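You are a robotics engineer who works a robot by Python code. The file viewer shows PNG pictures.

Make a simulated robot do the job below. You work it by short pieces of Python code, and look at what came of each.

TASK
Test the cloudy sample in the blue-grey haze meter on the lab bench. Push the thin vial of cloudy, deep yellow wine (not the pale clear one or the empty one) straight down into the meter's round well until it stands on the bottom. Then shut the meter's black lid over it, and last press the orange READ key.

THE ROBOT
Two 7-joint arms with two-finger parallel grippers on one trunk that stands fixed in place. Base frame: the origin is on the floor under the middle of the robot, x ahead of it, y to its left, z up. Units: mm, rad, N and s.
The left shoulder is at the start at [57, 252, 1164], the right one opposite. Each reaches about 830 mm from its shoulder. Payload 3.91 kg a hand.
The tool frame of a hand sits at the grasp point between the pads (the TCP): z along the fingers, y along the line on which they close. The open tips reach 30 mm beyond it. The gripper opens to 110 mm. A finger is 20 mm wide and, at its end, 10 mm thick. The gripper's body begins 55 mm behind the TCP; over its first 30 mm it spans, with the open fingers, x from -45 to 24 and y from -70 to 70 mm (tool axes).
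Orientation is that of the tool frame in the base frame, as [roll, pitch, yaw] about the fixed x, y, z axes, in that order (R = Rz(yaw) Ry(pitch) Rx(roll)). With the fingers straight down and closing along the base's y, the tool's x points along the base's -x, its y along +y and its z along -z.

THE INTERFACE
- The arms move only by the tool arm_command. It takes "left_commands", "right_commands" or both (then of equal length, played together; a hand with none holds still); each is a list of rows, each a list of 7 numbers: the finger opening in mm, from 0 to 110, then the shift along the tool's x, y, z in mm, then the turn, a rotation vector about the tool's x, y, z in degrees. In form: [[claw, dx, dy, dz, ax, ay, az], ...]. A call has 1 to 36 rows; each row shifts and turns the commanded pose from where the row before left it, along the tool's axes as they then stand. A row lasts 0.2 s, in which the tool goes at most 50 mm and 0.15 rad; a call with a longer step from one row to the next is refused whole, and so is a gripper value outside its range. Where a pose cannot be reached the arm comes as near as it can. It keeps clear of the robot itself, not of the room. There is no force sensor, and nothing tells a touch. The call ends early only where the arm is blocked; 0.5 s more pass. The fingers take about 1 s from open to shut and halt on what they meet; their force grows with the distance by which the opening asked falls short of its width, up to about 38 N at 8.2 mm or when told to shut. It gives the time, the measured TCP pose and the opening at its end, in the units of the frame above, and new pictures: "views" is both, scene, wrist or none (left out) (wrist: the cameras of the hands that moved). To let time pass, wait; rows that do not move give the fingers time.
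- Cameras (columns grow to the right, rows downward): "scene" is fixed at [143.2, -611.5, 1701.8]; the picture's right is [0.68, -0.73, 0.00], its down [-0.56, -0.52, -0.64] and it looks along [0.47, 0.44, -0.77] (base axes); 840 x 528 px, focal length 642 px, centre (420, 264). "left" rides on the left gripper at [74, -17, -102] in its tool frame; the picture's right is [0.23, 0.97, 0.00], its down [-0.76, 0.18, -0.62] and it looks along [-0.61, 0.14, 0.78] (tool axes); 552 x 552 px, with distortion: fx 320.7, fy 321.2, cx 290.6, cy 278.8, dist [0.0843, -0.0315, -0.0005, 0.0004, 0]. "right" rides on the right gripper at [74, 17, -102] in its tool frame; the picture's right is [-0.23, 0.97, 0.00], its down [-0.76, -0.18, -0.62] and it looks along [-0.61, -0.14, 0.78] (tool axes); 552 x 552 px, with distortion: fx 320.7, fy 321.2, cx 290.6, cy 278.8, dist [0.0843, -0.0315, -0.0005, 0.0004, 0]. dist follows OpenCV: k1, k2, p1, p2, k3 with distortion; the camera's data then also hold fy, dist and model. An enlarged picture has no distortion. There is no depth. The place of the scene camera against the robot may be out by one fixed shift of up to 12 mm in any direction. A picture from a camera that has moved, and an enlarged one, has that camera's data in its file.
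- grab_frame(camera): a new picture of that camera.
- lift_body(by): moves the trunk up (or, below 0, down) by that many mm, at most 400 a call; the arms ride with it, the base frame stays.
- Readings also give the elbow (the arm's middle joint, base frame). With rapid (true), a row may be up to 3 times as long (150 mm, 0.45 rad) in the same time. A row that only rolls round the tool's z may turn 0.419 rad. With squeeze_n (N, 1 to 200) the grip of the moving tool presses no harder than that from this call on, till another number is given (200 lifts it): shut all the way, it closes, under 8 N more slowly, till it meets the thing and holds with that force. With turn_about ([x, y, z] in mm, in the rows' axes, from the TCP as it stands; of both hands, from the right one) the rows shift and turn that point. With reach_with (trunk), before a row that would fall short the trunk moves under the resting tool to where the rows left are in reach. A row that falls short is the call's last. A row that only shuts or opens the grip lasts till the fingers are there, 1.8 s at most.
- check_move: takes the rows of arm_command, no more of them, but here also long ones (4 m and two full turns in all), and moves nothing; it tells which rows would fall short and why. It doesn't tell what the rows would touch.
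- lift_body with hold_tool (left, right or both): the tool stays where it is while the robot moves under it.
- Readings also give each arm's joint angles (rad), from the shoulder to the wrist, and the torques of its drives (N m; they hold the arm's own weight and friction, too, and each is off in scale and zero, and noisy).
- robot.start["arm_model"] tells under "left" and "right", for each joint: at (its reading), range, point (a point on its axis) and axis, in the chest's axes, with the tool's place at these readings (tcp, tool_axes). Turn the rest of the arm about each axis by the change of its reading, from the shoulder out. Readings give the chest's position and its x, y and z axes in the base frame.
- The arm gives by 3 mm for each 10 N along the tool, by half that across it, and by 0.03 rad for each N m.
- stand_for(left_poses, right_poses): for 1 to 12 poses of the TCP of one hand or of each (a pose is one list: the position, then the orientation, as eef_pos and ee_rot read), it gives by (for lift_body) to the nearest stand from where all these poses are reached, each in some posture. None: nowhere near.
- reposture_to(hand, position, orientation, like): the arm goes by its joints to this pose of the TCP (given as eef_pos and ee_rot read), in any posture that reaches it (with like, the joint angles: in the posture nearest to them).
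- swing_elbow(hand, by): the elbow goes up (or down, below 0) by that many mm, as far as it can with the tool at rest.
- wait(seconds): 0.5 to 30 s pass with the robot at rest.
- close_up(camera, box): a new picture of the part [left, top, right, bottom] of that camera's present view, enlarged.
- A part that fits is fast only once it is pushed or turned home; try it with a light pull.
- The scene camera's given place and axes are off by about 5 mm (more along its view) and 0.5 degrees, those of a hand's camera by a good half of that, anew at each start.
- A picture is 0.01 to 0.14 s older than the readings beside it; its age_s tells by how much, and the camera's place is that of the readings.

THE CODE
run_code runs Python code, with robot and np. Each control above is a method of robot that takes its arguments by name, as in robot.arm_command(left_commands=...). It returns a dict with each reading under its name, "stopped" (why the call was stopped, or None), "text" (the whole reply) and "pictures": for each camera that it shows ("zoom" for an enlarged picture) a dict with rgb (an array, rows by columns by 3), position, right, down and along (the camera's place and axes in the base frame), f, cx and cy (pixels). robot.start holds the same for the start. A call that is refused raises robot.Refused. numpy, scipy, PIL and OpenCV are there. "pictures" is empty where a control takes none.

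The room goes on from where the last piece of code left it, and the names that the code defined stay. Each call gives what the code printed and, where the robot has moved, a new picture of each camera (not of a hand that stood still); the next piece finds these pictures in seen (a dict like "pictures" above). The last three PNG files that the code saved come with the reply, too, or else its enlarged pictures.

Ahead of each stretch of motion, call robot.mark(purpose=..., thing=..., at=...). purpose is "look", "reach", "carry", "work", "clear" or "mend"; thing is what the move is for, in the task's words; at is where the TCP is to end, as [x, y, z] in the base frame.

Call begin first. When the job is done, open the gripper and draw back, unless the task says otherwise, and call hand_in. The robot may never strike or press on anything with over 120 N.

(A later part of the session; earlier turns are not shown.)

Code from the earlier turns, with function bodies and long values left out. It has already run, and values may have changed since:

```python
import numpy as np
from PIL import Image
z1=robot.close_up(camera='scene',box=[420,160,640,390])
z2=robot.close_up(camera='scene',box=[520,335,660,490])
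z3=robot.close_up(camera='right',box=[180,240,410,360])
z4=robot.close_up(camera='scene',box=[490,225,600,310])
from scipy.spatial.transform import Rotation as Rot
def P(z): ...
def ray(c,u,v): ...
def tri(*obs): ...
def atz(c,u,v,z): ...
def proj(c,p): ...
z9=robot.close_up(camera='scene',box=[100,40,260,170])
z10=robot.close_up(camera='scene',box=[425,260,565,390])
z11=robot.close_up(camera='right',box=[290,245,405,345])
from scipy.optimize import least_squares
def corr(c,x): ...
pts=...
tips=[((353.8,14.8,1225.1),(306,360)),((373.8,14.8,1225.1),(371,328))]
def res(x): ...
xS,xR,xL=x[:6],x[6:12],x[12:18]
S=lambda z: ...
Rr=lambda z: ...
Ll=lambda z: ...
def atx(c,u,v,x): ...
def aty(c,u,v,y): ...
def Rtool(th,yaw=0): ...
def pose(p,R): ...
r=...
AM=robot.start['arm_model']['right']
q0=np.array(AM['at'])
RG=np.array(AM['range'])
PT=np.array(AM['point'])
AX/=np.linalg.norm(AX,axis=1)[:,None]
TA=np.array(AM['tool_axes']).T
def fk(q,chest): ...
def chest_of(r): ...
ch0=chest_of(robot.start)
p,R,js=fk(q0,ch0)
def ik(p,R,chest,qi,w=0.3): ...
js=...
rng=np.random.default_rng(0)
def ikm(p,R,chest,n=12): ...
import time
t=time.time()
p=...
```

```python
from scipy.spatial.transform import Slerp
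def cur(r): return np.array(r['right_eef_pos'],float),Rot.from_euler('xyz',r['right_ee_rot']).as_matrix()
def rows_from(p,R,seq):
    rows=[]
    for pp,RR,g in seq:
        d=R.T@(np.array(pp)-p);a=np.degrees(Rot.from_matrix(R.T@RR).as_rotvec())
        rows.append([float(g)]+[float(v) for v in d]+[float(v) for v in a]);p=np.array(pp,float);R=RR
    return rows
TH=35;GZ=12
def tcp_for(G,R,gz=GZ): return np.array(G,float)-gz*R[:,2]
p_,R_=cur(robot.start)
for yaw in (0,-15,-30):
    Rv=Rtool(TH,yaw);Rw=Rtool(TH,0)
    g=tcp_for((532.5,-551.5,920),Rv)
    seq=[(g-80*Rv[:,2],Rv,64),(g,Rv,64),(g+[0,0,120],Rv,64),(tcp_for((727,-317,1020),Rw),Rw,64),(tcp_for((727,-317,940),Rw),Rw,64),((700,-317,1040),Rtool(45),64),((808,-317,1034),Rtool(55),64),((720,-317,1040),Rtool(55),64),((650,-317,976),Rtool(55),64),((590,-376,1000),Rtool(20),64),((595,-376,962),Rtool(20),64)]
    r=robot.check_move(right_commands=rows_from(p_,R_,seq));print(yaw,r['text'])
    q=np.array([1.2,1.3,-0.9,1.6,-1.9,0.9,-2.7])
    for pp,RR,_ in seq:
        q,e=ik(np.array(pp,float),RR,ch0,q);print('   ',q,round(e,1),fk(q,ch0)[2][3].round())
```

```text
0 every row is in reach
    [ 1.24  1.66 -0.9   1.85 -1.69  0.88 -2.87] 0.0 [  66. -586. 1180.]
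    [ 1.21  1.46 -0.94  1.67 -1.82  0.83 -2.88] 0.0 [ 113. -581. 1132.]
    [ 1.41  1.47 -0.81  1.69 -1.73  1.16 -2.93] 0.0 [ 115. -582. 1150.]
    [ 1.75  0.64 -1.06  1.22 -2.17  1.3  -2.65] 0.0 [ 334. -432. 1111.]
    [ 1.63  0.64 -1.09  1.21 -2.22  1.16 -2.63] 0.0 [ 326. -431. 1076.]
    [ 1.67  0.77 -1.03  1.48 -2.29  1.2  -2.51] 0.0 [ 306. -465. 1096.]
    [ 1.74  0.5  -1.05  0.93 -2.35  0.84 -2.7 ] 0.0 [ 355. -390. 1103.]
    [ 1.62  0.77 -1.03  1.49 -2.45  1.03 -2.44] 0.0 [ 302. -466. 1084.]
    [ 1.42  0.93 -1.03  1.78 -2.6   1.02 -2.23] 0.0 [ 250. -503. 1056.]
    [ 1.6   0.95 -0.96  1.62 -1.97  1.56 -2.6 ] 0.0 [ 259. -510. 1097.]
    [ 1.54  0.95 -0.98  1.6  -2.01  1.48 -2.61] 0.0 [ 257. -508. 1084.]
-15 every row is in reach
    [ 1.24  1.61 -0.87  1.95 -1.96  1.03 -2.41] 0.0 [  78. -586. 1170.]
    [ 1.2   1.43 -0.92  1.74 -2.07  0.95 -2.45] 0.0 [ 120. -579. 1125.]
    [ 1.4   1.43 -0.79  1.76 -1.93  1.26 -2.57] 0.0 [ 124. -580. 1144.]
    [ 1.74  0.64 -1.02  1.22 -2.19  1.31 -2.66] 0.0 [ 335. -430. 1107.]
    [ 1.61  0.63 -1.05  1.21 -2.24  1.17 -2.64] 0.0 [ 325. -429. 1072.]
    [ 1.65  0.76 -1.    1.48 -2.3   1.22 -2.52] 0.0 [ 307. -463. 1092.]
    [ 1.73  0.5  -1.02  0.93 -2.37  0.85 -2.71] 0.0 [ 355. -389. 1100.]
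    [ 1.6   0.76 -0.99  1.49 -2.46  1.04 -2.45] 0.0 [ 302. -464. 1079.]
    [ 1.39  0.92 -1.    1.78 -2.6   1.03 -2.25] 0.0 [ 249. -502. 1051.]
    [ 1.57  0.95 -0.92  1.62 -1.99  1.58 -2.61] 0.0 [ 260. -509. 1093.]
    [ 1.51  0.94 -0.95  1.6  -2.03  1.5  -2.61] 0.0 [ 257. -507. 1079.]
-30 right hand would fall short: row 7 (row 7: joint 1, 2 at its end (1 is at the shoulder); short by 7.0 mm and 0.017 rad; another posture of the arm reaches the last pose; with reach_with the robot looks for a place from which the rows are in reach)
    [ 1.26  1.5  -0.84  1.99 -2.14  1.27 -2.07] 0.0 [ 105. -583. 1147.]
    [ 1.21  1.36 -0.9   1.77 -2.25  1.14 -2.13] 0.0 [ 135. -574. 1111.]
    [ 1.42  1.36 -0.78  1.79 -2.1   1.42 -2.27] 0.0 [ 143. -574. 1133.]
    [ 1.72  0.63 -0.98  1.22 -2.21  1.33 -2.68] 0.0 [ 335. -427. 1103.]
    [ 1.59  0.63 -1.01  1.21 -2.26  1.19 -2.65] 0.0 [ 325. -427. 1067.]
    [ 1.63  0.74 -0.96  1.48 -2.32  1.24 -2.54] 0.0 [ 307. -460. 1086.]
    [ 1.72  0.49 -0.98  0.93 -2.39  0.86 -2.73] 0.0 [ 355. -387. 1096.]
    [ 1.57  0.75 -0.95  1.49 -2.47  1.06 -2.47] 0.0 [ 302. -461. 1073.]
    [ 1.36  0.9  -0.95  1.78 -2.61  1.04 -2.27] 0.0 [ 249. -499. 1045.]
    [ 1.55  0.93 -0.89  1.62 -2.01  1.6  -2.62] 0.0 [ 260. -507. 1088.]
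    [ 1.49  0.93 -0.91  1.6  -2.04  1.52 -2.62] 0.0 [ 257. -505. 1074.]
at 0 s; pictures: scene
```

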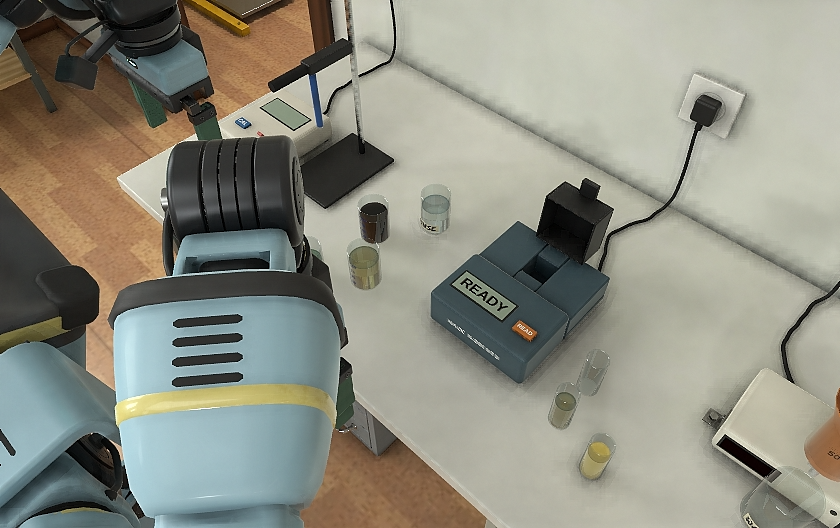

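```python
YV=-15
Rv=Rtool(TH,YV);Rw=Rtool(TH,0)
gv=tcp_for((532.5,-551.5,920),Rv);pre=gv-75*Rv[:,2];print(gv,pre)
def ik_j(p,R,chest,qi,j,val):
    def f(q):
        pp,RR,_=fk(q,chest)
        return np.r_[pp-p,200*Rot.from_matrix(RR@R.T).as_rotvec(),50*(q[j]-val)]
    s=least_squares(f,qi,bounds=(RG[:,0],RG[:,1]));return s.x,np.linalg.norm(s.fun)
for j3 in (0.3,0,-0.3,-0.6,-0.9,-1.2,-1.5):
    q,e=ik_j(pre,Rv,ch0,np.array([0.3-j3,1.5,j3,1.9,-1.96,1.0,-2.4]),2,j3)
    dev=[]
    for t in np.linspace(0,1,11):
        pp=fk(q0+(q-q0)*t,ch0)[0];u=(pre-p_)/np.linalg.norm(pre-p_);w=pp-p_;dev.append(np.linalg.norm(w-u*(w@u)))
    print(j3,q,round(e,2),fk(q,ch0)[2][3].round(),'dev',round(max(dev)))
```

```text
[ 525.85 -549.72  929.83] [ 484.3  -538.58  991.27]
0.3 [ 0.12  1.5   0.3   1.94 -2.01  1.1  -2.45] 0.0 [  80. -585. 1140.] dev 53
0 [ 0.37  1.57 -0.    1.92 -1.98  1.06 -2.41] 4.97 [  87. -586. 1162.] dev 49
-0.3 [ 0.62  1.64 -0.3   1.94 -1.95  0.97 -2.38] 0.0 [  82. -585. 1183.] dev 44
-0.6 [ 0.95  1.61 -0.6   1.94 -1.97  1.01 -2.4 ] 0.0 [  81. -586. 1171.] dev 40
-0.9 [ 1.26  1.6  -0.9   1.94 -1.97  1.02 -2.41] 0.0 [  80. -586. 1167.] dev 40
-1.2 [ 1.56  1.59 -1.2   1.94 -1.97  1.03 -2.41] 0.0 [  80. -586. 1164.] dev 41
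-1.5 [ 1.87  1.59 -1.5   1.94 -1.98  1.04 -2.42] 0.0 [  80. -586. 1162.] dev 44
at 0 s; pictures: none, as the robot has not moved
```

```python
robot.mark(purpose='reach',thing='thin vial of cloudy, deep yellow wine',at=[float(v) for v in gv])
ps=pose(pre,Rv)
r=robot.reposture_to(hand='right',position=ps[:3],orientation=ps[3:],like=[1.45,1.59,-1.1,1.94,-1.97,1.03,-2.41])
print(r['text']);last=r
```

```text
clock: 3.7
left_eef_pos: [363.7, -40.2, 1255.1]
left_ee_rot: [-3.141, 0.0, -3.139]
left_opening: 110.0
left_joint angles: [2.512, 0.07, -1.281, 1.499, -1.051, 1.892, -1.548]
left_joint torques: [15.15, 3.27, 7.51, -2.02, 0.03, 0.17, -0.14]
left_elbow: [345.0, 245.9, 1333.5]
right_eef_pos: [484.0, -538.5, 991.3]
right_ee_rot: [3.138, 0.611, 2.876]
right_opening: 109.8
right_joint angles: [1.098, 1.606, -0.738, 1.936, -1.958, 1.012, -2.412]
right_joint torques: [9.26, 9.15, 10.88, -0.5, -0.32, -0.57, 0.05]
right_elbow: [78.4, -586.5, 1170.2]
trunk travel left (down, up): [-425.0, 89.0]
chest position: [39.4, 0.2, 1168.6]
chest axes: [[0.9109, 0.0, -0.4125], [0.0, 1.0, 0.0], [0.4125, 0.0, 0.9109]]
at 4 s; pictures: scene, right
```

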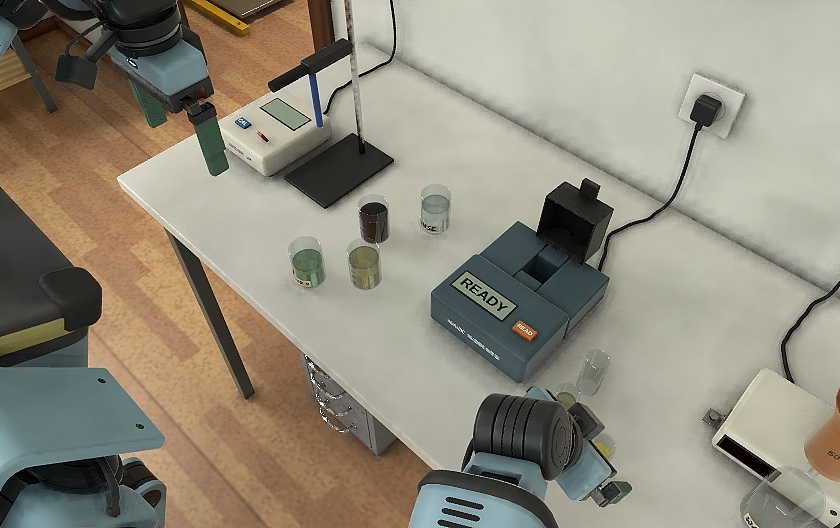

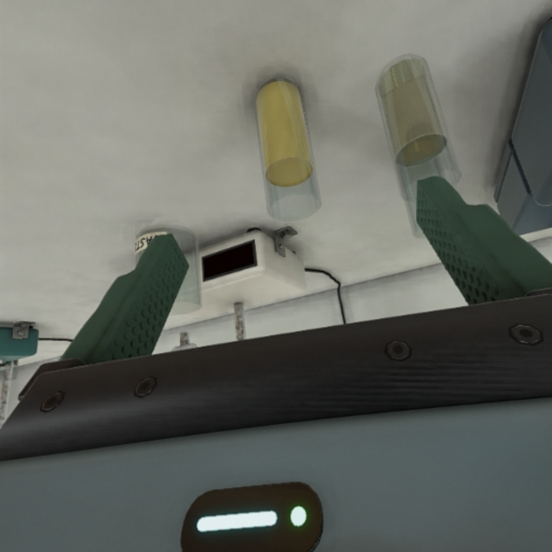

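```python
za=robot.close_up(camera='right',box=[205,65,375,235])
Rs=cur(robot.start)[1]
xR_tool=np.r_[Rs.T@xR[:3],Rs.T@xR[3:]]
def Rc(c,R): return corr(c,np.r_[R@xR_tool[:3],R@xR_tool[3:]])
ca=Rc(P(za),cur(last)[1])
from PIL import ImageDraw
def circ(c,ctr,r,n=48): return [tuple(proj(c,(ctr[0]+r*np.cos(a),ctr[1]+r*np.sin(a),ctr[2]))) for a in np.linspace(0,2*np.pi,n)]
def overlay(c,lines,name,k=1.5,gain=1.0):
    im=Image.fromarray(np.clip(c['rgb'].astype(float)*gain,0,255).astype(np.uint8));im=im.resize((int(im.width*k),int(im.height*k)),Image.LANCZOS);d=ImageDraw.Draw(im)
    for L in lines: d.line([(u*k,v*k) for u,v in L],fill=(255,0,0),width=1)
    im.save(name)
overlay(ca,[circ(ca,(532.5,-551.5,935),16),circ(ca,(532.5,-551.5,852),16)],'o1.png')
Image.fromarray(P(za)['rgb']).save('raw.png')
```

```text
at 4 s; pictures: o1.png, raw.png
```

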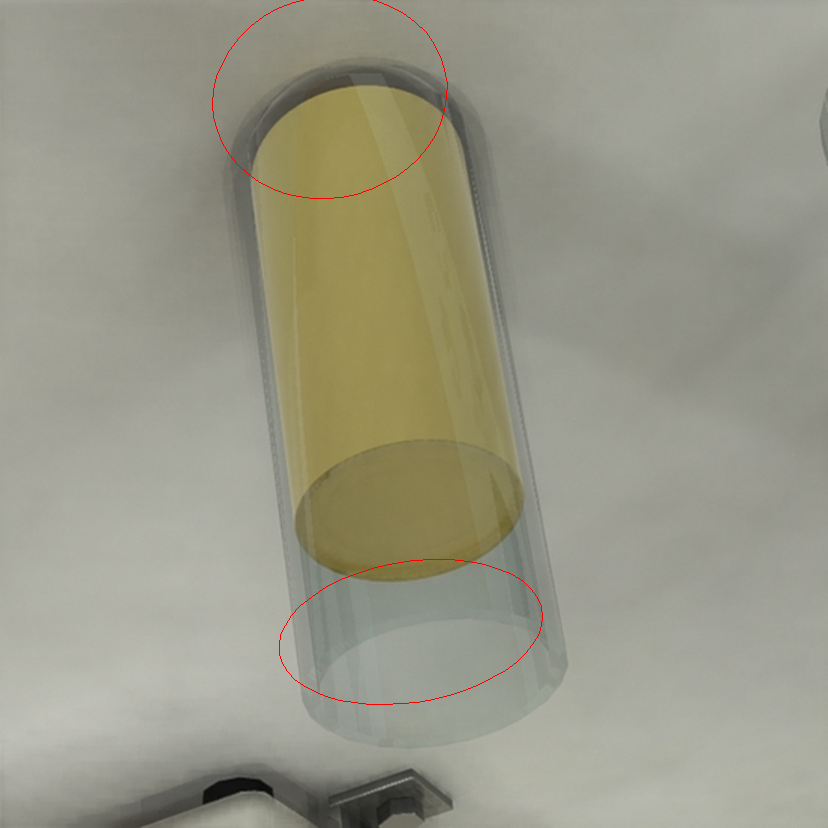

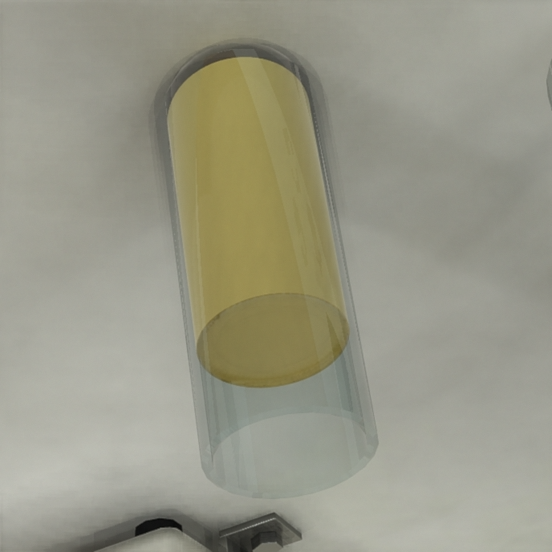

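```python
zb=robot.close_up(camera='right',box=[190,205,330,345])
zc=robot.close_up(camera='scene',box=[690,360,830,490])
zd=robot.close_up(camera='right',box=[352,40,552,240])
```

```text
at 4 s; pictures: 069_zoom.png, 070_zoom.png, 071_zoom.png
```

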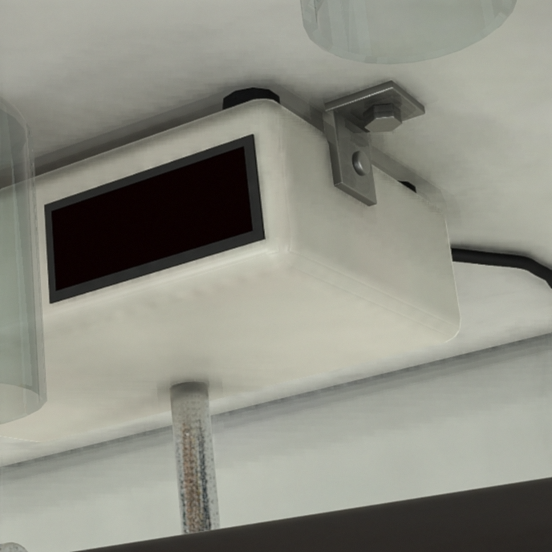

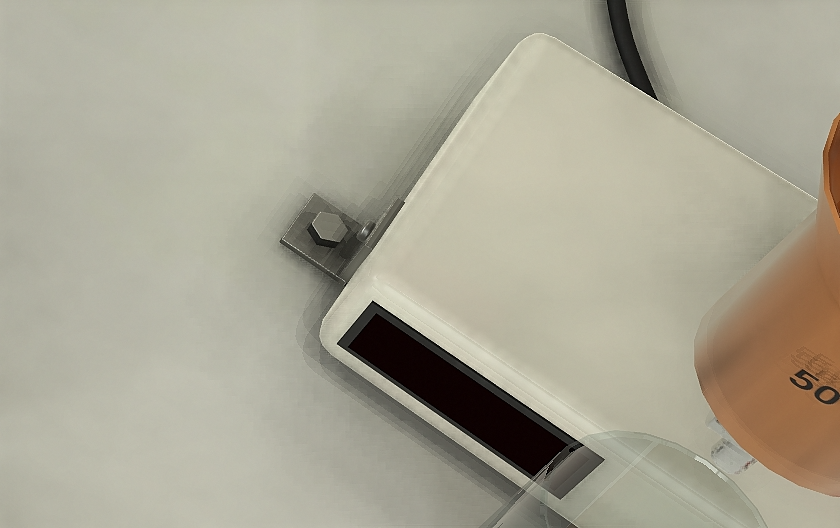

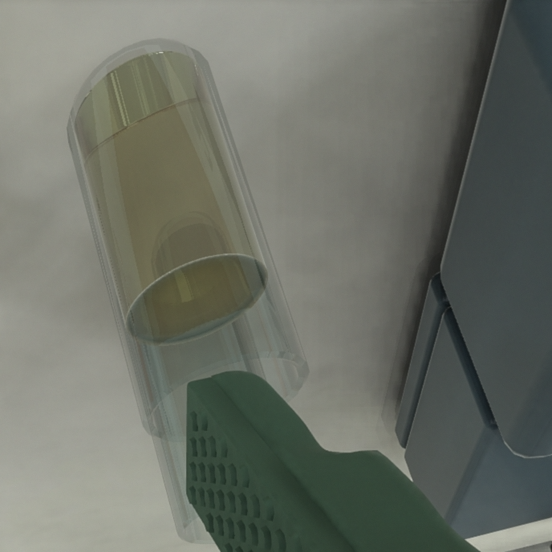

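```python
RL0=Rot.from_euler('xyz',robot.start['left_ee_rot']).as_matrix()
VR={'R':Rs,'R2':cur(last)[1]}
pts['yl'].append(('R2',P(za),273,340));pts['pl'].append(('R2',P(zd),196,298))
pts['hTL']=[('S',P(zc),373,301),('R2',P(zb),265,239)]
pts['hBL']=[('S',P(zc),337,344),('R2',P(zb),254,134)]
pts['hTR']=[('S',P(zc),605,460),('R2',P(zb),50,303)]
pts['hBR']=[('S',P(zc),561,499),('R2',P(zb),44,205)]
pts['bolt']=[('S',P(zc),329,227),('R2',P(zb),384,124)]
pts['yt']=[('S',P(z2),464,371),('R',P(z3),63,297),('R2',P(za),290,453)]
eqs=[('dFR','dFL',2,.3),('dFR','dBR',2,.3),('U','H',2,.5),('pFR','pBR',2,.5),('hTL','hTR',2,.3),('hBL','hBR',2,.3),('hTL','hBL',0,.3),('hTL','hBL',1,.3),('hTR','hBR',0,.3),('hTR','hBR',1,.3),('yl','yt',0,.5),('yl','yt',1,.5)]
def BA(verbose=True):
    global xS,xRt,xV,XP
    names=list(pts);vs=list(VR);nv=len(vs)
    p0=np.array([tri(*[o[1:] for o in pts[n]])[0] for n in names])
    def cams(x):
        cs={'S':x[:6],'L':x[12:18]}
        for j,k in enumerate(vs): cs[k]=np.r_[VR[k]@x[6:9],VR[k]@x[9:12]]+x[18+6*j:24+6*j]
        return cs
    def res(x):
        cs=cams(x);X=dict(zip(names,x[18+6*nv:].reshape(-1,3)));r=[]
        for n in names:
            for k,c,u,v in pts[n]: r+=list((proj(corr(c,cs[k]),X[n])-[u,v])/1.5)
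        for p,uv in tips: r+=list((proj(corr(P(z9),cs['S']),p)-uv)/8)
        r+=list(x[:3]/8)+list(x[3:6]/0.007)+list(x[6:9]/2.5)+list(x[9:12]/0.005)+list(x[12:15]/2.5)+list(x[15:18]/0.005)
        for j in range(nv): r+=list(x[18+6*j:21+6*j]/0.4)+list(x[21+6*j:24+6*j]/0.0015)
        for a,b,i,sg in eqs: r.append((X[a][i]-X[b][i])/sg)
        return np.array(r)
    s=least_squares(res,np.r_[np.zeros(18+6*nv),p0.ravel()],x_scale='jac');x=s.x
    xS=x[:6];xRt=x[6:12];xV=cams(x);XP=dict(zip(names,x[18+6*nv:].reshape(-1,3)))
    cov=np.linalg.inv(s.jac.T@s.jac);sd=np.sqrt(np.diag(cov))
    if verbose:
        print('cost',s.cost,'max res',np.abs(s.fun).max())
        for k,i in(('S',0),('Rtool',6),('L',12)):print(k,x[i:i+3],np.degrees(x[i+3:i+6]),'sd',sd[i:i+3],np.degrees(sd[i+3:i+6]))
        for j,n in enumerate(names):print(n,XP[n],sd[18+6*nv+3*j:21+6*nv+3*j])
BA()
def Rc(c,R): return corr(c,np.r_[R@xRt[:3],R@xRt[3:]])
```

```text
cost 8.378795899751262 max res 1.3100629778890227
S [-6.71 -2.33 -8.87] [-0.17  0.34  0.42] sd [3.35 4.01 3.18] [0.23 0.25 0.17]
Rtool [-1.32  0.65 -1.36] [ 0.24 -0.25 -0.13] sd [1.56 1.9  1.89] [0.16 0.2  0.16]
L [ 0.11 -1.05  1.51] [-0.06 -0.15 -0.2 ] sd [2.08 2.21 2.09] [0.19 0.21 0.21]
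key [ 600.71 -375.15  942.49] [2.43 1.87 2.71]
dFR [ 590.42 -343.11  937.72] [2.36 1.84 2.72]
dFL [ 589.98 -242.45  937.7 ] [2.37 2.01 2.74]
dBR [ 630.34 -342.8   937.73] [2.54 1.89 2.72]
U [ 560.99 -362.82  901.61] [2.32 1.86 2.88]
H [ 560.55 -272.54  901.62] [2.35 1.97 2.92]
pFR [673.55 223.54 919.65] [6.1  7.23 7.65]
pBR [719.2  223.81 919.68] [6.71 7.3  7.65]
rod [757.7  129.37 870.98] [5.9  5.15 6.63]
yl [ 530.89 -548.71  920.19] [2.18 2.15 2.41]
pl [ 560.87 -476.98  919.41] [2.39 1.87 2.48]
hTL [ 664.68 -652.51  916.61] [2.59 2.59 2.18]
hBL [ 664.64 -652.5   884.88] [2.6  2.6  2.32]
hTR [ 664.94 -727.89  916.59] [2.66 2.94 2.19]
hBR [ 664.92 -727.91  884.92] [2.67 2.95 2.32]
bolt [ 709.46 -631.36  872.63] [3.05 2.59 2.5 ]
yt [ 530.88 -548.59  943.68] [2.17 2.14 2.26]
at 4 s; pictures: none, as the robot has not moved
```

```python
pc,Rc_=cur(last)
ze=robot.close_up(camera='right',box=[110,215,210,315])
zf=robot.close_up(camera='right',box=[395,160,495,260])
for z,s,n in ((ze,-1,'o1.png'),(zf,1,'o2.png')):
    c=Rc(P(z),Rc_)
    L=[[tuple(proj(c,pc+Rc_@np.array(v))) for v in ((10,s*54.9,-10),(10,s*54.9,30),(-10,s*54.9,30),(-10,s*54.9,-10))],[tuple(proj(c,pc+Rc_@np.array(v))) for v in ((10,s*54.9,30),(10,s*64.9,30),(10,s*64.9,-10))]]
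    overlay(c,L,n,gain=1.6)
ca=corr(P(za),xV['R2'])
overlay(ca,[circ(ca,(530.9,-548.6,943.7),16),circ(ca,(530.9,-548.6,861),16)],'o3.png')
```

```text
at 4 s; pictures: o1.png, o2.png, o3.png
```

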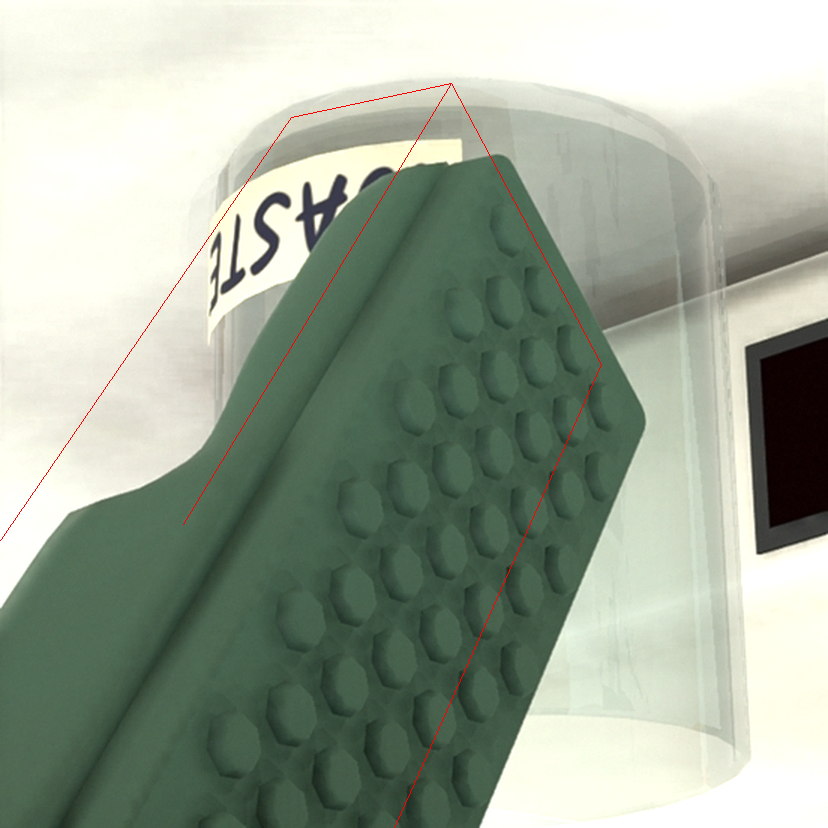

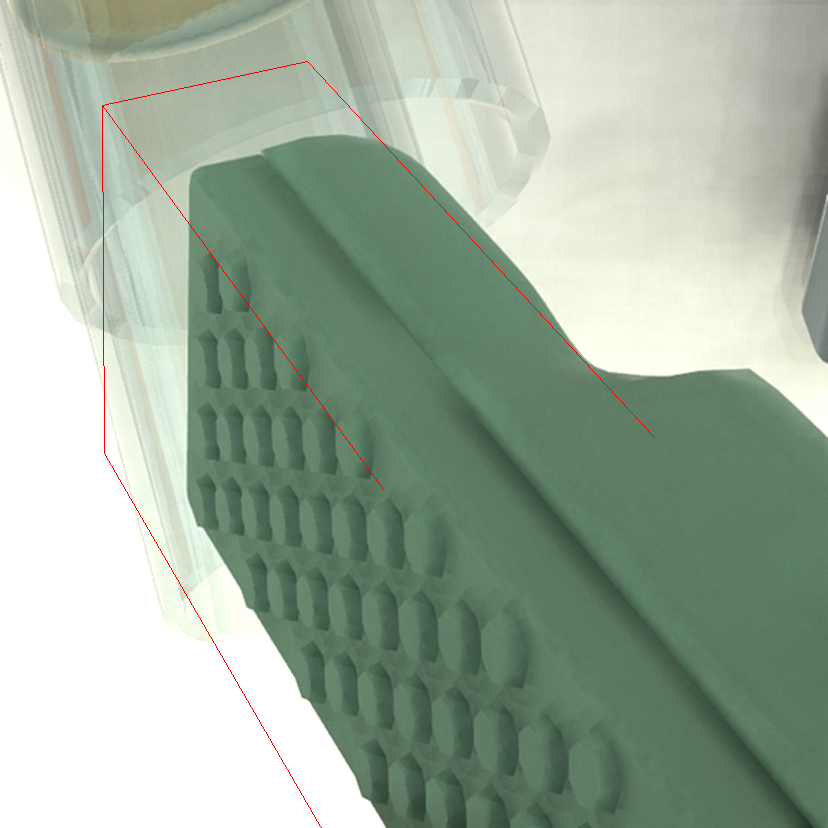

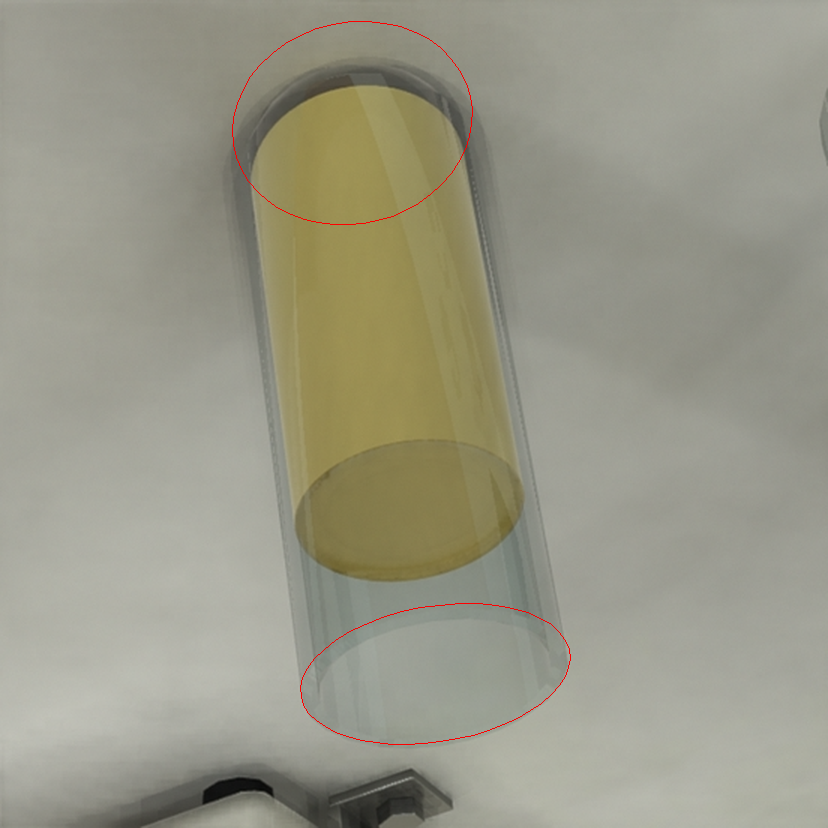

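```python
zg=robot.close_up(camera='left',box=[110,160,210,260])
zh=robot.close_up(camera='left',box=[375,215,475,315])
gr=robot.grab_frame(camera='right')['pictures']['right'];gl=robot.grab_frame(camera='left')['pictures']['left']
def crop(c,uv,h=20,k=10):
    u,v=uv;im=Image.fromarray(np.clip(c['rgb'].astype(float)*2.2,0,255).astype(np.uint8)).crop((u-h,v-h,u+h,v+h)).resize((2*h*k//2,2*h*k//2),Image.BICUBIC);return im
scr={'R':[(52,401),(146,386),(398,350),(526,334)],'L':[(77,324),(195,340),(436,375),(526,391)]}
W=Image.new('RGB',(800,400))
for j,(k,c) in enumerate((('R',gr),('L',gl))):
    for i,uv in enumerate(scr[k]):
        im=crop(c,uv);d=ImageDraw.Draw(im);d.line([(100,90),(100,110)],fill='red');d.line([(90,100),(110,100)],fill='red');W.paste(im,(200*i,200*j))
W.save('o3.png');Image.fromarray(P(zg)['rgb']).save('o1.png');Image.fromarray(P(zh)['rgb']).save('o2.png')
print({a:b for a,b in gl.items() if a!='rgb'})
```

```text
{'position': array([ 289.2,  -57.6, 1356.3]), 'right': array([-0.23,  0.97,  0.  ]), 'down': array([0.76, 0.18, 0.62]), 'along': array([ 0.61,  0.14, -0.78]), 'f': 320.7, 'cx': 290.6, 'cy': 278.8, 'fy': 321.2, 'dist': array([ 0.08, -0.03, -0.  ,  0.  ,  0.  ]), 'model': 'radial', 'age_s': 0.042}
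at 4 s; pictures: o3.png, o1.png, o2.png
```

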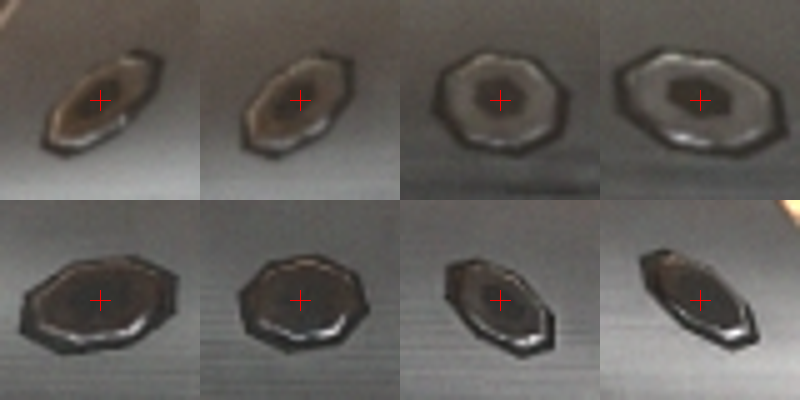

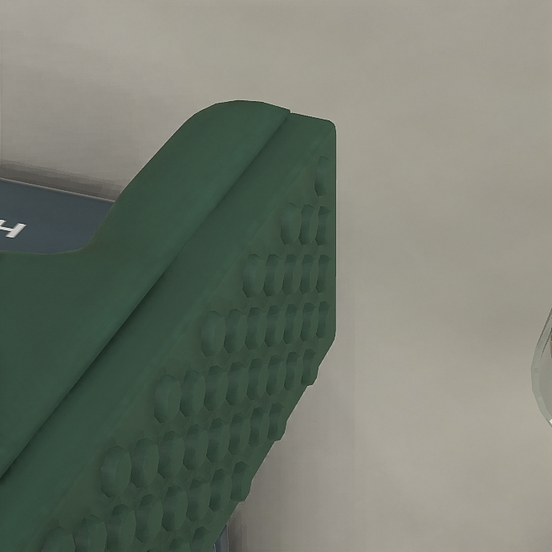

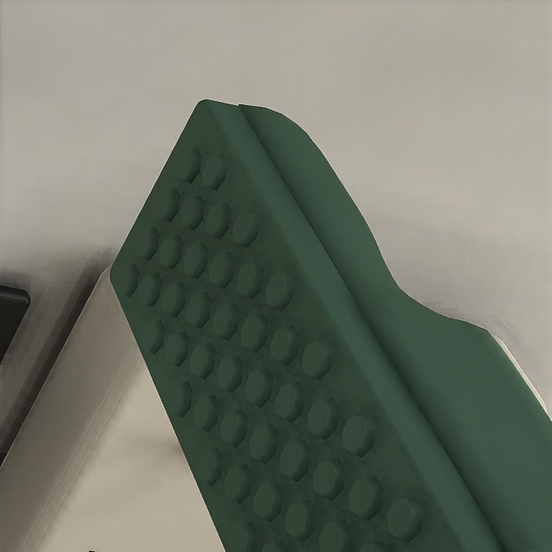

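```python
def to_tool(c,p,R):
    d=dict(c);d['position']=R.T@(np.array(c['position'])-p)
    for k in('right','down','along'): d[k]=R.T@np.array(c[k])
    return d
pL0=np.array(robot.start['left_eef_pos'])
tl=lambda c:to_tool(c,pL0,RL0); tr=lambda c:to_tool(c,pc,Rc_)
print(tr(gr)['position'],tl(gl)['position'])
fing=[('R',tr(P(ze)),1,-1,337,101),('R',tr(P(ze)),-1,-1,432,280),('R',tr(P(zf)),1,1,126.7,113.3),('R',tr(P(zf)),-1,1,124.7,335),
      ('L',tl(P(zg)),1,-1,336,122),('L',tl(P(zg)),-1,-1,336,338),('L',tl(P(zh)),1,1,201,98),('L',tl(P(zh)),-1,1,108,275)]
scr2=[('R',tr(gr),0,-1,51.6,400.8),('R',tr(gr),1,-1,145.3,385.8),('R',tr(gr),1,1,397.7,349.2),('R',tr(gr),0,1,526,333.2),
      ('L',tl(gl),0,-1,76.5,324),('L',tl(gl),1,-1,195.5,339.8),('L',tl(gl),1,1,436,375.2),('L',tl(gl),0,1,525.8,390.6)]
def BA(verbose=True):
    global xS,xRt,xV,XP,geo
    names=list(pts);vs=list(VR);nv=len(vs);o=26+6*nv
    p0=np.array([tri(*[ob[1:] for ob in pts[n]])[0] for n in names])
    def cams(x):
        cs={'S':x[:6],'L':np.r_[RL0@x[12:15],RL0@x[15:18]]}
        for j,k in enumerate(vs): cs[k]=np.r_[VR[k]@x[6:9],VR[k]@x[9:12]]+x[26+6*j:32+6*j]
        return cs
    def res(x):
        cs=cams(x);X=dict(zip(names,x[o:].reshape(-1,3)));r=[];g=x[18:26];m={'R':x[6:12],'L':x[12:18]}
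        for n in names:
            for k,c,u,v in pts[n]: r+=list((proj(corr(c,cs[k]),X[n])-[u,v])/1.5)
        for p,uv in tips: r+=list((proj(corr(P(z9),cs['S']),p)-uv)/8)
        for k,c,sx,sy,u,v in fing: r+=list((proj(corr(c,m[k]),(g[0]+sx*g[1],sy*g[2],g[3]))-[u,v])/3)
        for k,c,i,sy,u,v in scr2: r+=list((proj(corr(c,m[k]),(g[4],sy*g[6+i],g[5]))-[u,v])/1.0)
        r+=[g[0]/0.5,(g[1]-10)/1,(g[2]-55)/0.7,(g[3]-30)/1,(g[4]-24)/2]
        r+=list(x[:3]/8)+list(x[3:6]/0.007)+list(x[6:9]/2.5)+list(x[9:12]/0.005)+list(x[12:15]/2.5)+list(x[15:18]/0.005)
        for j in range(nv): r+=list(x[26+6*j:29+6*j]/0.4)+list(x[29+6*j:32+6*j]/0.0015)
        for a,b,i,sg in eqs: r.append((X[a][i]-X[b][i])/sg)
        return np.array(r)
    s=least_squares(res,np.r_[np.zeros(18),0,10,55,30,24,-50,45,25,np.zeros(6*nv),p0.ravel()],x_scale='jac');x=s.x
    xS=x[:6];xRt=x[6:12];xV=cams(x);XP=dict(zip(names,x[o:].reshape(-1,3)));geo=x[18:26]
    cov=np.linalg.inv(s.jac.T@s.jac);sd=np.sqrt(np.diag(cov))
    if verbose:
        print('cost',s.cost,'max res',np.abs(s.fun).max(),np.abs(s.fun).argmax(),len(s.fun),'geo',geo)
        for k,i in(('S',0),('Rtool',6),('Ltool',12)):print(k,x[i:i+3],np.degrees(x[i+3:i+6]),'sd',sd[i:i+3],np.degrees(sd[i+3:i+6]))
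        for j,n in enumerate(names):print(n,XP[n],sd[o+3*j:o+3+3*j])
BA()
```

```text
[  71.87   18.78 -102.77] [  74.64  -17.27 -101.19]
cost 16.409085153716873 max res 1.809502075165493 143 163 geo [ -0.1    9.6   55.05  29.79  23.73 -63.41  44.91  24.59]
S [-8.79 -6.66 -6.31] [-0.16  0.37  0.34] sd [3.08 3.26 2.58] [0.19 0.21 0.16]
Rtool [ 1.22 -2.43  2.2 ] [ 0.2  -0.39 -0.02] sd [0.65 0.31 1.07] [0.09 0.15 0.09]
Ltool [-1.24 -0.23 -2.89] [0.07 0.07 0.31] sd [0.65 0.36 1.1 ] [0.09 0.15 0.1 ]
key [ 602.51 -378.06  938.65] [1.77 0.63 1.59]
dFR [ 592.2  -345.75  933.84] [1.71 0.6  1.56]
dFL [ 591.81 -244.41  933.82] [1.79 0.74 1.59]
dBR [ 632.48 -345.44  933.85] [1.84 0.66 1.57]
U [ 562.34 -365.55  897.6 ] [1.73 0.62 1.69]
H [ 562.04 -274.67  897.63] [1.8  0.71 1.74]
pFR [677.34 226.3  915.05] [4.8  4.38 5.57]
pBR [723.34 226.41 915.08] [5.23 4.39 5.56]
rod [761.92 131.   865.89] [4.68 3.   4.93]
yl [ 532.59 -552.85  914.59] [1.68 0.83 1.37]
pl [ 562.86 -480.23  914.07] [1.9  0.64 1.45]
hTL [ 667.15 -657.82  911.67] [2.02 1.28 1.37]
hBL [ 667.12 -657.8   879.62] [2.02 1.29 1.48]
hTR [ 667.25 -733.94  911.65] [2.05 1.6  1.37]
hBR [ 667.23 -733.95  879.65] [2.06 1.61 1.48]
bolt [ 712.31 -636.47  867.42] [2.46 1.34 1.73]
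yt [ 532.56 -552.76  938.39] [1.66 0.82 1.24]
at 4 s; pictures: none, as the robot has not moved
```

```python
for n,c in (('start',to_tool(robot.start['pictures']['right'],*cur(robot.start))),('seen',tr(seen['right'])),('za',tr(P(za))),('ze',tr(P(ze))),('gr',tr(gr))):
    print(n,c['position'],np.round(c['right'],4).tolist(),np.round(c['along'],4).tolist())
print(last['pictures'].keys())
r=robot.check_move(right_commands=[[110,0,0,0,0,0,0]]);print(r.keys(),r['text'])
r=robot.grab_frame(camera='right');print(r.keys(),r['text'])
print(pc,last['right_ee_rot'],pose(pre,Rv))
```

```text
start [  73.99   16.5  -102.22] [-0.2258, 0.9742, 0.0013] [-0.6072, -0.1418, 0.7818]
seen [  71.87   18.78 -102.77] [-0.2258, 0.9742, -0.0013] [-0.6069, -0.1395, 0.7824]
za [  71.87   18.78 -102.77] [-0.2258, 0.9742, -0.0013] [-0.6069, -0.1395, 0.7824]
ze [  71.87   18.78 -102.77] [-0.2258, 0.9742, -0.0013] [-0.6069, -0.1395, 0.7824]
gr [  71.87   18.78 -102.77] [-0.2258, 0.9742, -0.0013] [-0.6069, -0.1395, 0.7824]
dict_keys([])
dict_keys(['stopped', 'text', 'every row is in reach', 'pictures']) every row is in reach
dict_keys(['stopped', 'text', 'taken', 'pictures']) taken
[ 484.  -538.5  991.3] [3.138, 0.611, 2.876] [484.2991904896579, -538.5846320171775, 991.2662278531423, 3.141592653589793, 0.6108652381980151, 2.879793265790644]
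at 4 s; pictures: scene
```

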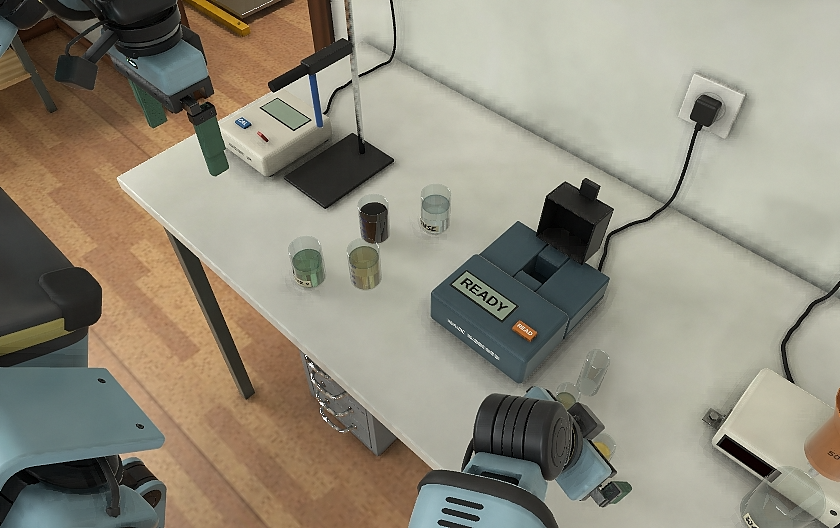

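```python
def nominal(side):
    s=1 if side=='R' else -1
    al=np.array([-0.6068,-0.1407*s,0.7823]);al/=np.linalg.norm(al)
    ri=np.cross(al,[0,0,1.]);ri/=np.linalg.norm(ri);ri*=np.sign(ri[1]);dn=np.cross(al,ri)
    return dict(position=np.array([74,17.*s,-102]),right=ri,down=dn,along=al)
print(nominal('R'),nominal('L'))
def place(c,side,p=np.zeros(3),R=np.eye(3)):
    n=nominal(side);d=dict(c);d['position']=p+R@n['position']
    for k in('right','down','along'): d[k]=R@n[k]
    return d
VP={'R':cur(robot.start),'R2':cur(last),'L':(pL0,RL0)}
for n in pts: pts[n]=[(k,c if k=='S' else place(c,k[0],*VP[k]),u,v) for k,c,u,v in pts[n]]
fing=[(k,place(c,k),*a) for k,c,*a in fing];scr2=[(k,place(c,k),*a) for k,c,*a in scr2]
BA()
def Hc(c,r):
    p,R=cur(r);return Rc(place(c,'R',p,R),R)
```

```text
{'position': array([  74.,   17., -102.]), 'right': array([-0.23,  0.97,  0.  ]), 'down': array([-0.76, -0.18, -0.62]), 'along': array([-0.61, -0.14,  0.78])} {'position': array([  74.,  -17., -102.]), 'right': array([ 0.23,  0.97, -0.  ]), 'down': array([-0.76,  0.18, -0.62]), 'along': array([-0.61,  0.14,  0.78])}
cost 10.242686340483077 max res 1.300479550742087 77 163 geo [  0.1    9.62  55.18  30.    23.3  -62.94  45.6   24.98]
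S [-9.74 -4.52 -5.9 ] [-0.22  0.36  0.19] sd [3.07 3.27 2.57] [0.19 0.21 0.16]
Rtool [-0.75 -0.11  1.31] [ 0.26 -0.3   0.11] sd [0.65 0.31 1.07] [0.09 0.15 0.09]
Ltool [-0.25 -0.92 -2.18] [-0.06  0.08  0.19] sd [0.65 0.37 1.1 ] [0.09 0.15 0.1 ]
key [ 602.72 -377.55  938.06] [1.77 0.63 1.6 ]
dFR [ 592.42 -345.24  933.28] [1.71 0.6  1.57]
dFL [ 592.28 -243.87  933.28] [1.8  0.74 1.6 ]
dBR [ 632.75 -344.96  933.27] [1.85 0.66 1.58]
U [ 562.51 -364.97  897.07] [1.74 0.62 1.7 ]
H [ 562.41 -274.07  897.11] [1.81 0.71 1.75]
pFR [681.03 230.25 910.92] [4.92 4.49 5.7 ]
pBR [727.38 230.35 910.95] [5.35 4.51 5.69]
rod [765.17 133.48 862.53] [4.77 3.06 5.02]
yl [ 532.22 -552.4   914.36] [1.68 0.84 1.38]
pl [ 562.7  -479.86  913.77] [1.9  0.64 1.45]
hTL [ 666.88 -657.87  911.07] [2.02 1.29 1.37]
hBL [ 666.85 -657.86  878.98] [2.02 1.3  1.48]
hTR [ 666.83 -734.1   911.05] [2.05 1.61 1.38]
hBR [ 666.81 -734.12  879.01] [2.06 1.62 1.49]
bolt [ 712.2  -636.64  866.66] [2.47 1.34 1.73]
yt [ 532.19 -552.29  938.17] [1.67 0.83 1.24]
at 4 s; pictures: none, as the robot has not moved
```

```python
ca=Hc(P(za),last)
for zb_ in (855,858,861): print(zb_)
overlay(ca,[circ(ca,(532.2,-552.3,938.2),16),circ(ca,(532.2,-552.3,861),16)],'o1.png')
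cs=S(z2)
overlay(cs,[circ(cs,(532.2,-552.3,938.2),16),circ(cs,(532.2,-552.3,861),16)],'o2.png')
cR=Hc(P(z11),robot.start)
print('front corner top',tri((S(z10),541,410),(cR,23,327)),tri((S(z10),166,131),(cR,523,246)))
print('front corner bottom R',tri((S(z10),520,500),(cR,20,213)))
for zz in (910,913,916,919):
    print(zz,'deck BL',atz(S(z1),392,140,zz),'BR',atz(S(z1),603,270,zz))
    w=np.array([atz(S(z4),u,v,zz) for u,v in((381,181),(507,265),(403,369),(274,283))]);print('   well',w.tolist() and w[:,:2].round(1).tolist(),w.mean(0))
pc,Rc_=cur(last)
gv=tcp_for((532.2,-552.3,938.2-15),Rv)
seq=[(gv,Rv,64),(gv+[0,0,120],Rv,64),(tcp_for((727,-317,1020),Rw),Rw,64),(tcp_for((727,-317,940),Rw),Rw,64),((700,-317,1040),Rtool(45),64),((808,-317,1034),Rtool(55),64),((720,-317,1040),Rtool(55),64),((650,-317,976),Rtool(55),64),((590,-376,1000),Rtool(20),64),((595,-376,962),Rtool(20),64)]
print(robot.check_move(right_commands=rows_from(pc,Rc_,seq))['text'])
```

```text
855
858
861
front corner top (array([ 567.21, -406.09,  926.74]), array([0.95, 0.95])) (array([ 569.9 , -231.09,  924.22]), array([0.23, 0.23]))
front corner bottom R (array([ 567.18, -406.33,  863.49]), array([1.73, 1.73]))
910 deck BL [ 786.75 -227.4   910.  ] BR [ 788.1  -406.49  910.  ]
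   well [[751.5, -296.8], [750.7, -337.0], [705.4, -337.6], [705.5, -297.3]] [ 728.27 -317.18  910.  ]
913 deck BL [ 784.26 -228.88  913.  ] BR [ 785.6  -407.29  913.  ]
   well [[749.2, -298.0], [748.3, -338.1], [703.2, -338.7], [703.3, -298.5]] [ 726.   -318.33  913.  ]
916 deck BL [ 781.77 -230.37  916.  ] BR [ 783.11 -408.09  916.  ]
   well [[746.8, -299.3], [745.9, -339.1], [701.1, -339.7], [701.1, -299.7]] [ 723.73 -319.47  916.  ]
919 deck BL [ 779.27 -231.85  919.  ] BR [ 780.61 -408.89  919.  ]
   well [[744.4, -300.5], [743.6, -340.2], [698.9, -340.8], [698.9, -301.0]] [ 721.46 -320.61  919.  ]
every row is in reach
at 4 s; pictures: scene, o1.png, o2.png
```

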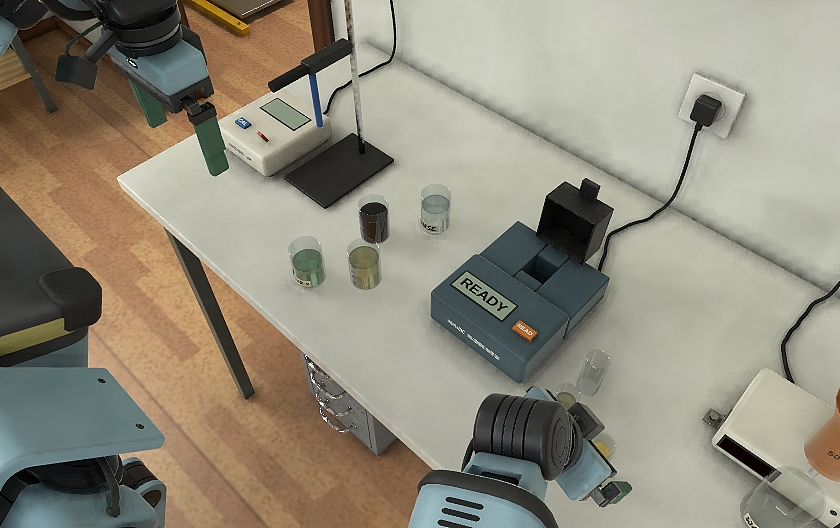

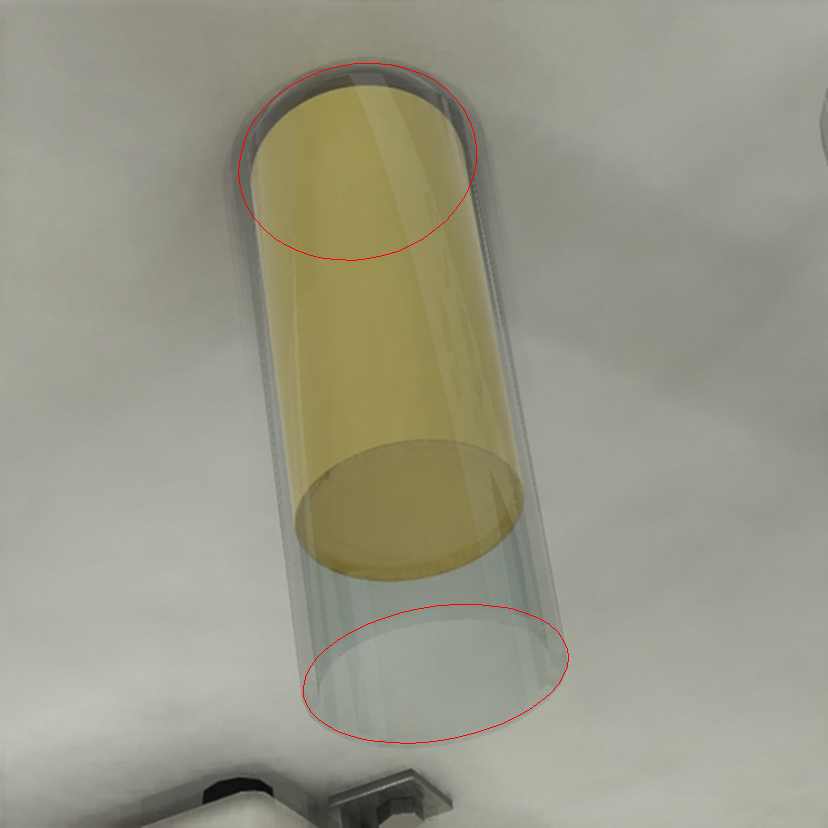

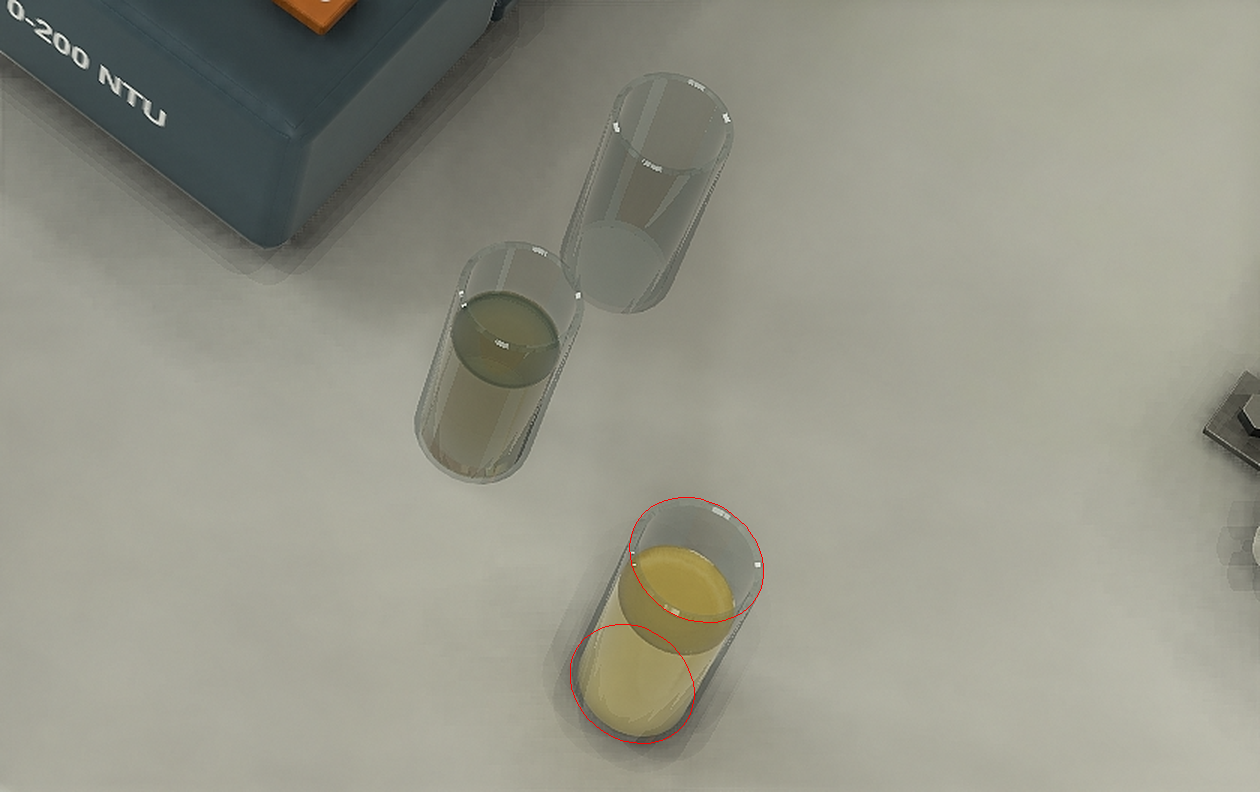

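```python
cmd=[pre.copy(),Rv.copy()]
def ease(n):
    t=np.arange(1,n+1)/n;return t*t*(3-2*t)
def line(p1,R1,n,g,start=None):
    p0,R0=start if start is not None else cmd
    sl=Slerp([0,1],Rot.from_matrix([R0,R1]))
    return [(p0+(np.array(p1,float)-p0)*s,sl(min(s,1)).as_matrix(),g) for s in ease(n)]
def go(seq,**kw):
    global last
    r=robot.arm_command(right_commands=rows_from(cmd[0],cmd[1],seq),**kw)
    cmd[0]=np.array(seq[-1][0],float);cmd[1]=seq[-1][1];last=r
    p,R=cur(r)
    print('stopped',r['stopped'],'t',r['clock'],'pos',p,'err',p-cmd[0],'rot err',np.degrees(Rot.from_matrix(R@cmd[1].T).as_rotvec()),'open',r['right_opening'])
    print('  q',r['right_joint angles'],'tau',r['right_joint torques'])
    return r
GZ=15;DEP=11.5
gv=tcp_for((532.2,-552.3,938.4-DEP),Rv,GZ);print(gv)
robot.mark(purpose='reach',thing='thin vial of cloudy, deep yellow wine',at=[float(v) for v in gv])
r=go(line(gv,Rv,8,56))
```

```text
[ 523.89 -550.07  939.19]
stopped None t 5.8 pos [ 524.9 -550.4  938.5] err [ 1.01 -0.33 -0.69] rot err [ 0.18  0.   -0.1 ] open 56.1
  q [1.082, 1.422, -0.752, 1.751, -2.061, 0.993, -2.478] tau [11.99, 8.96, 11.3, 1.19, -0.08, -0.57, 0.02]
at 6 s; pictures: scene, right
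```

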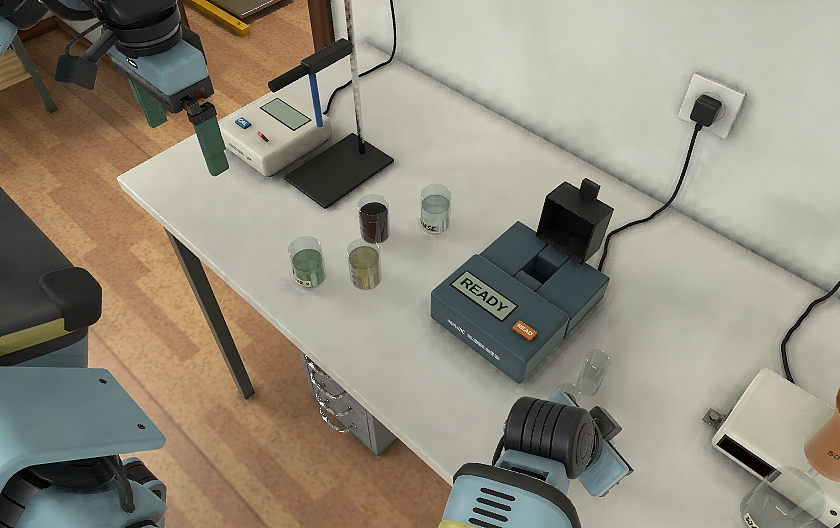

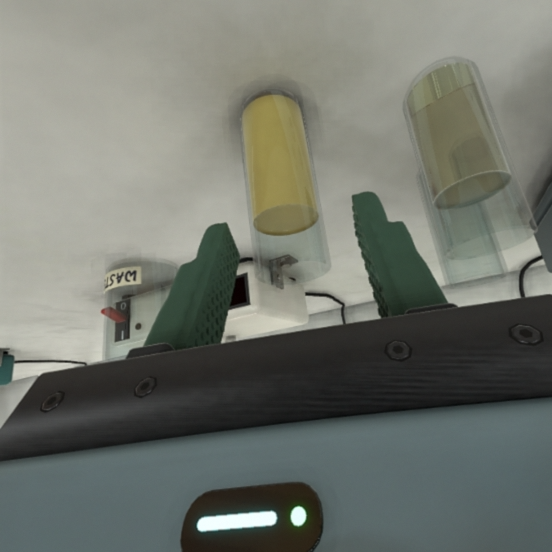

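```python
zi=robot.close_up(camera='right',box=[180,80,400,300]);r_i=last
ci=Hc(P(zi),last)
overlay(ci,[circ(ci,(532.2,-552.3,938.4),16),circ(ci,(532.2,-552.3,860.5),16),circ(ci,(532.2,-552.3,914.4),14)],'o1.png')
print(to_tool(P(zi),*cur(last))['position'])
```

```text
[  73.76   18.28 -103.34]
at 6 s; pictures: o1.png
```

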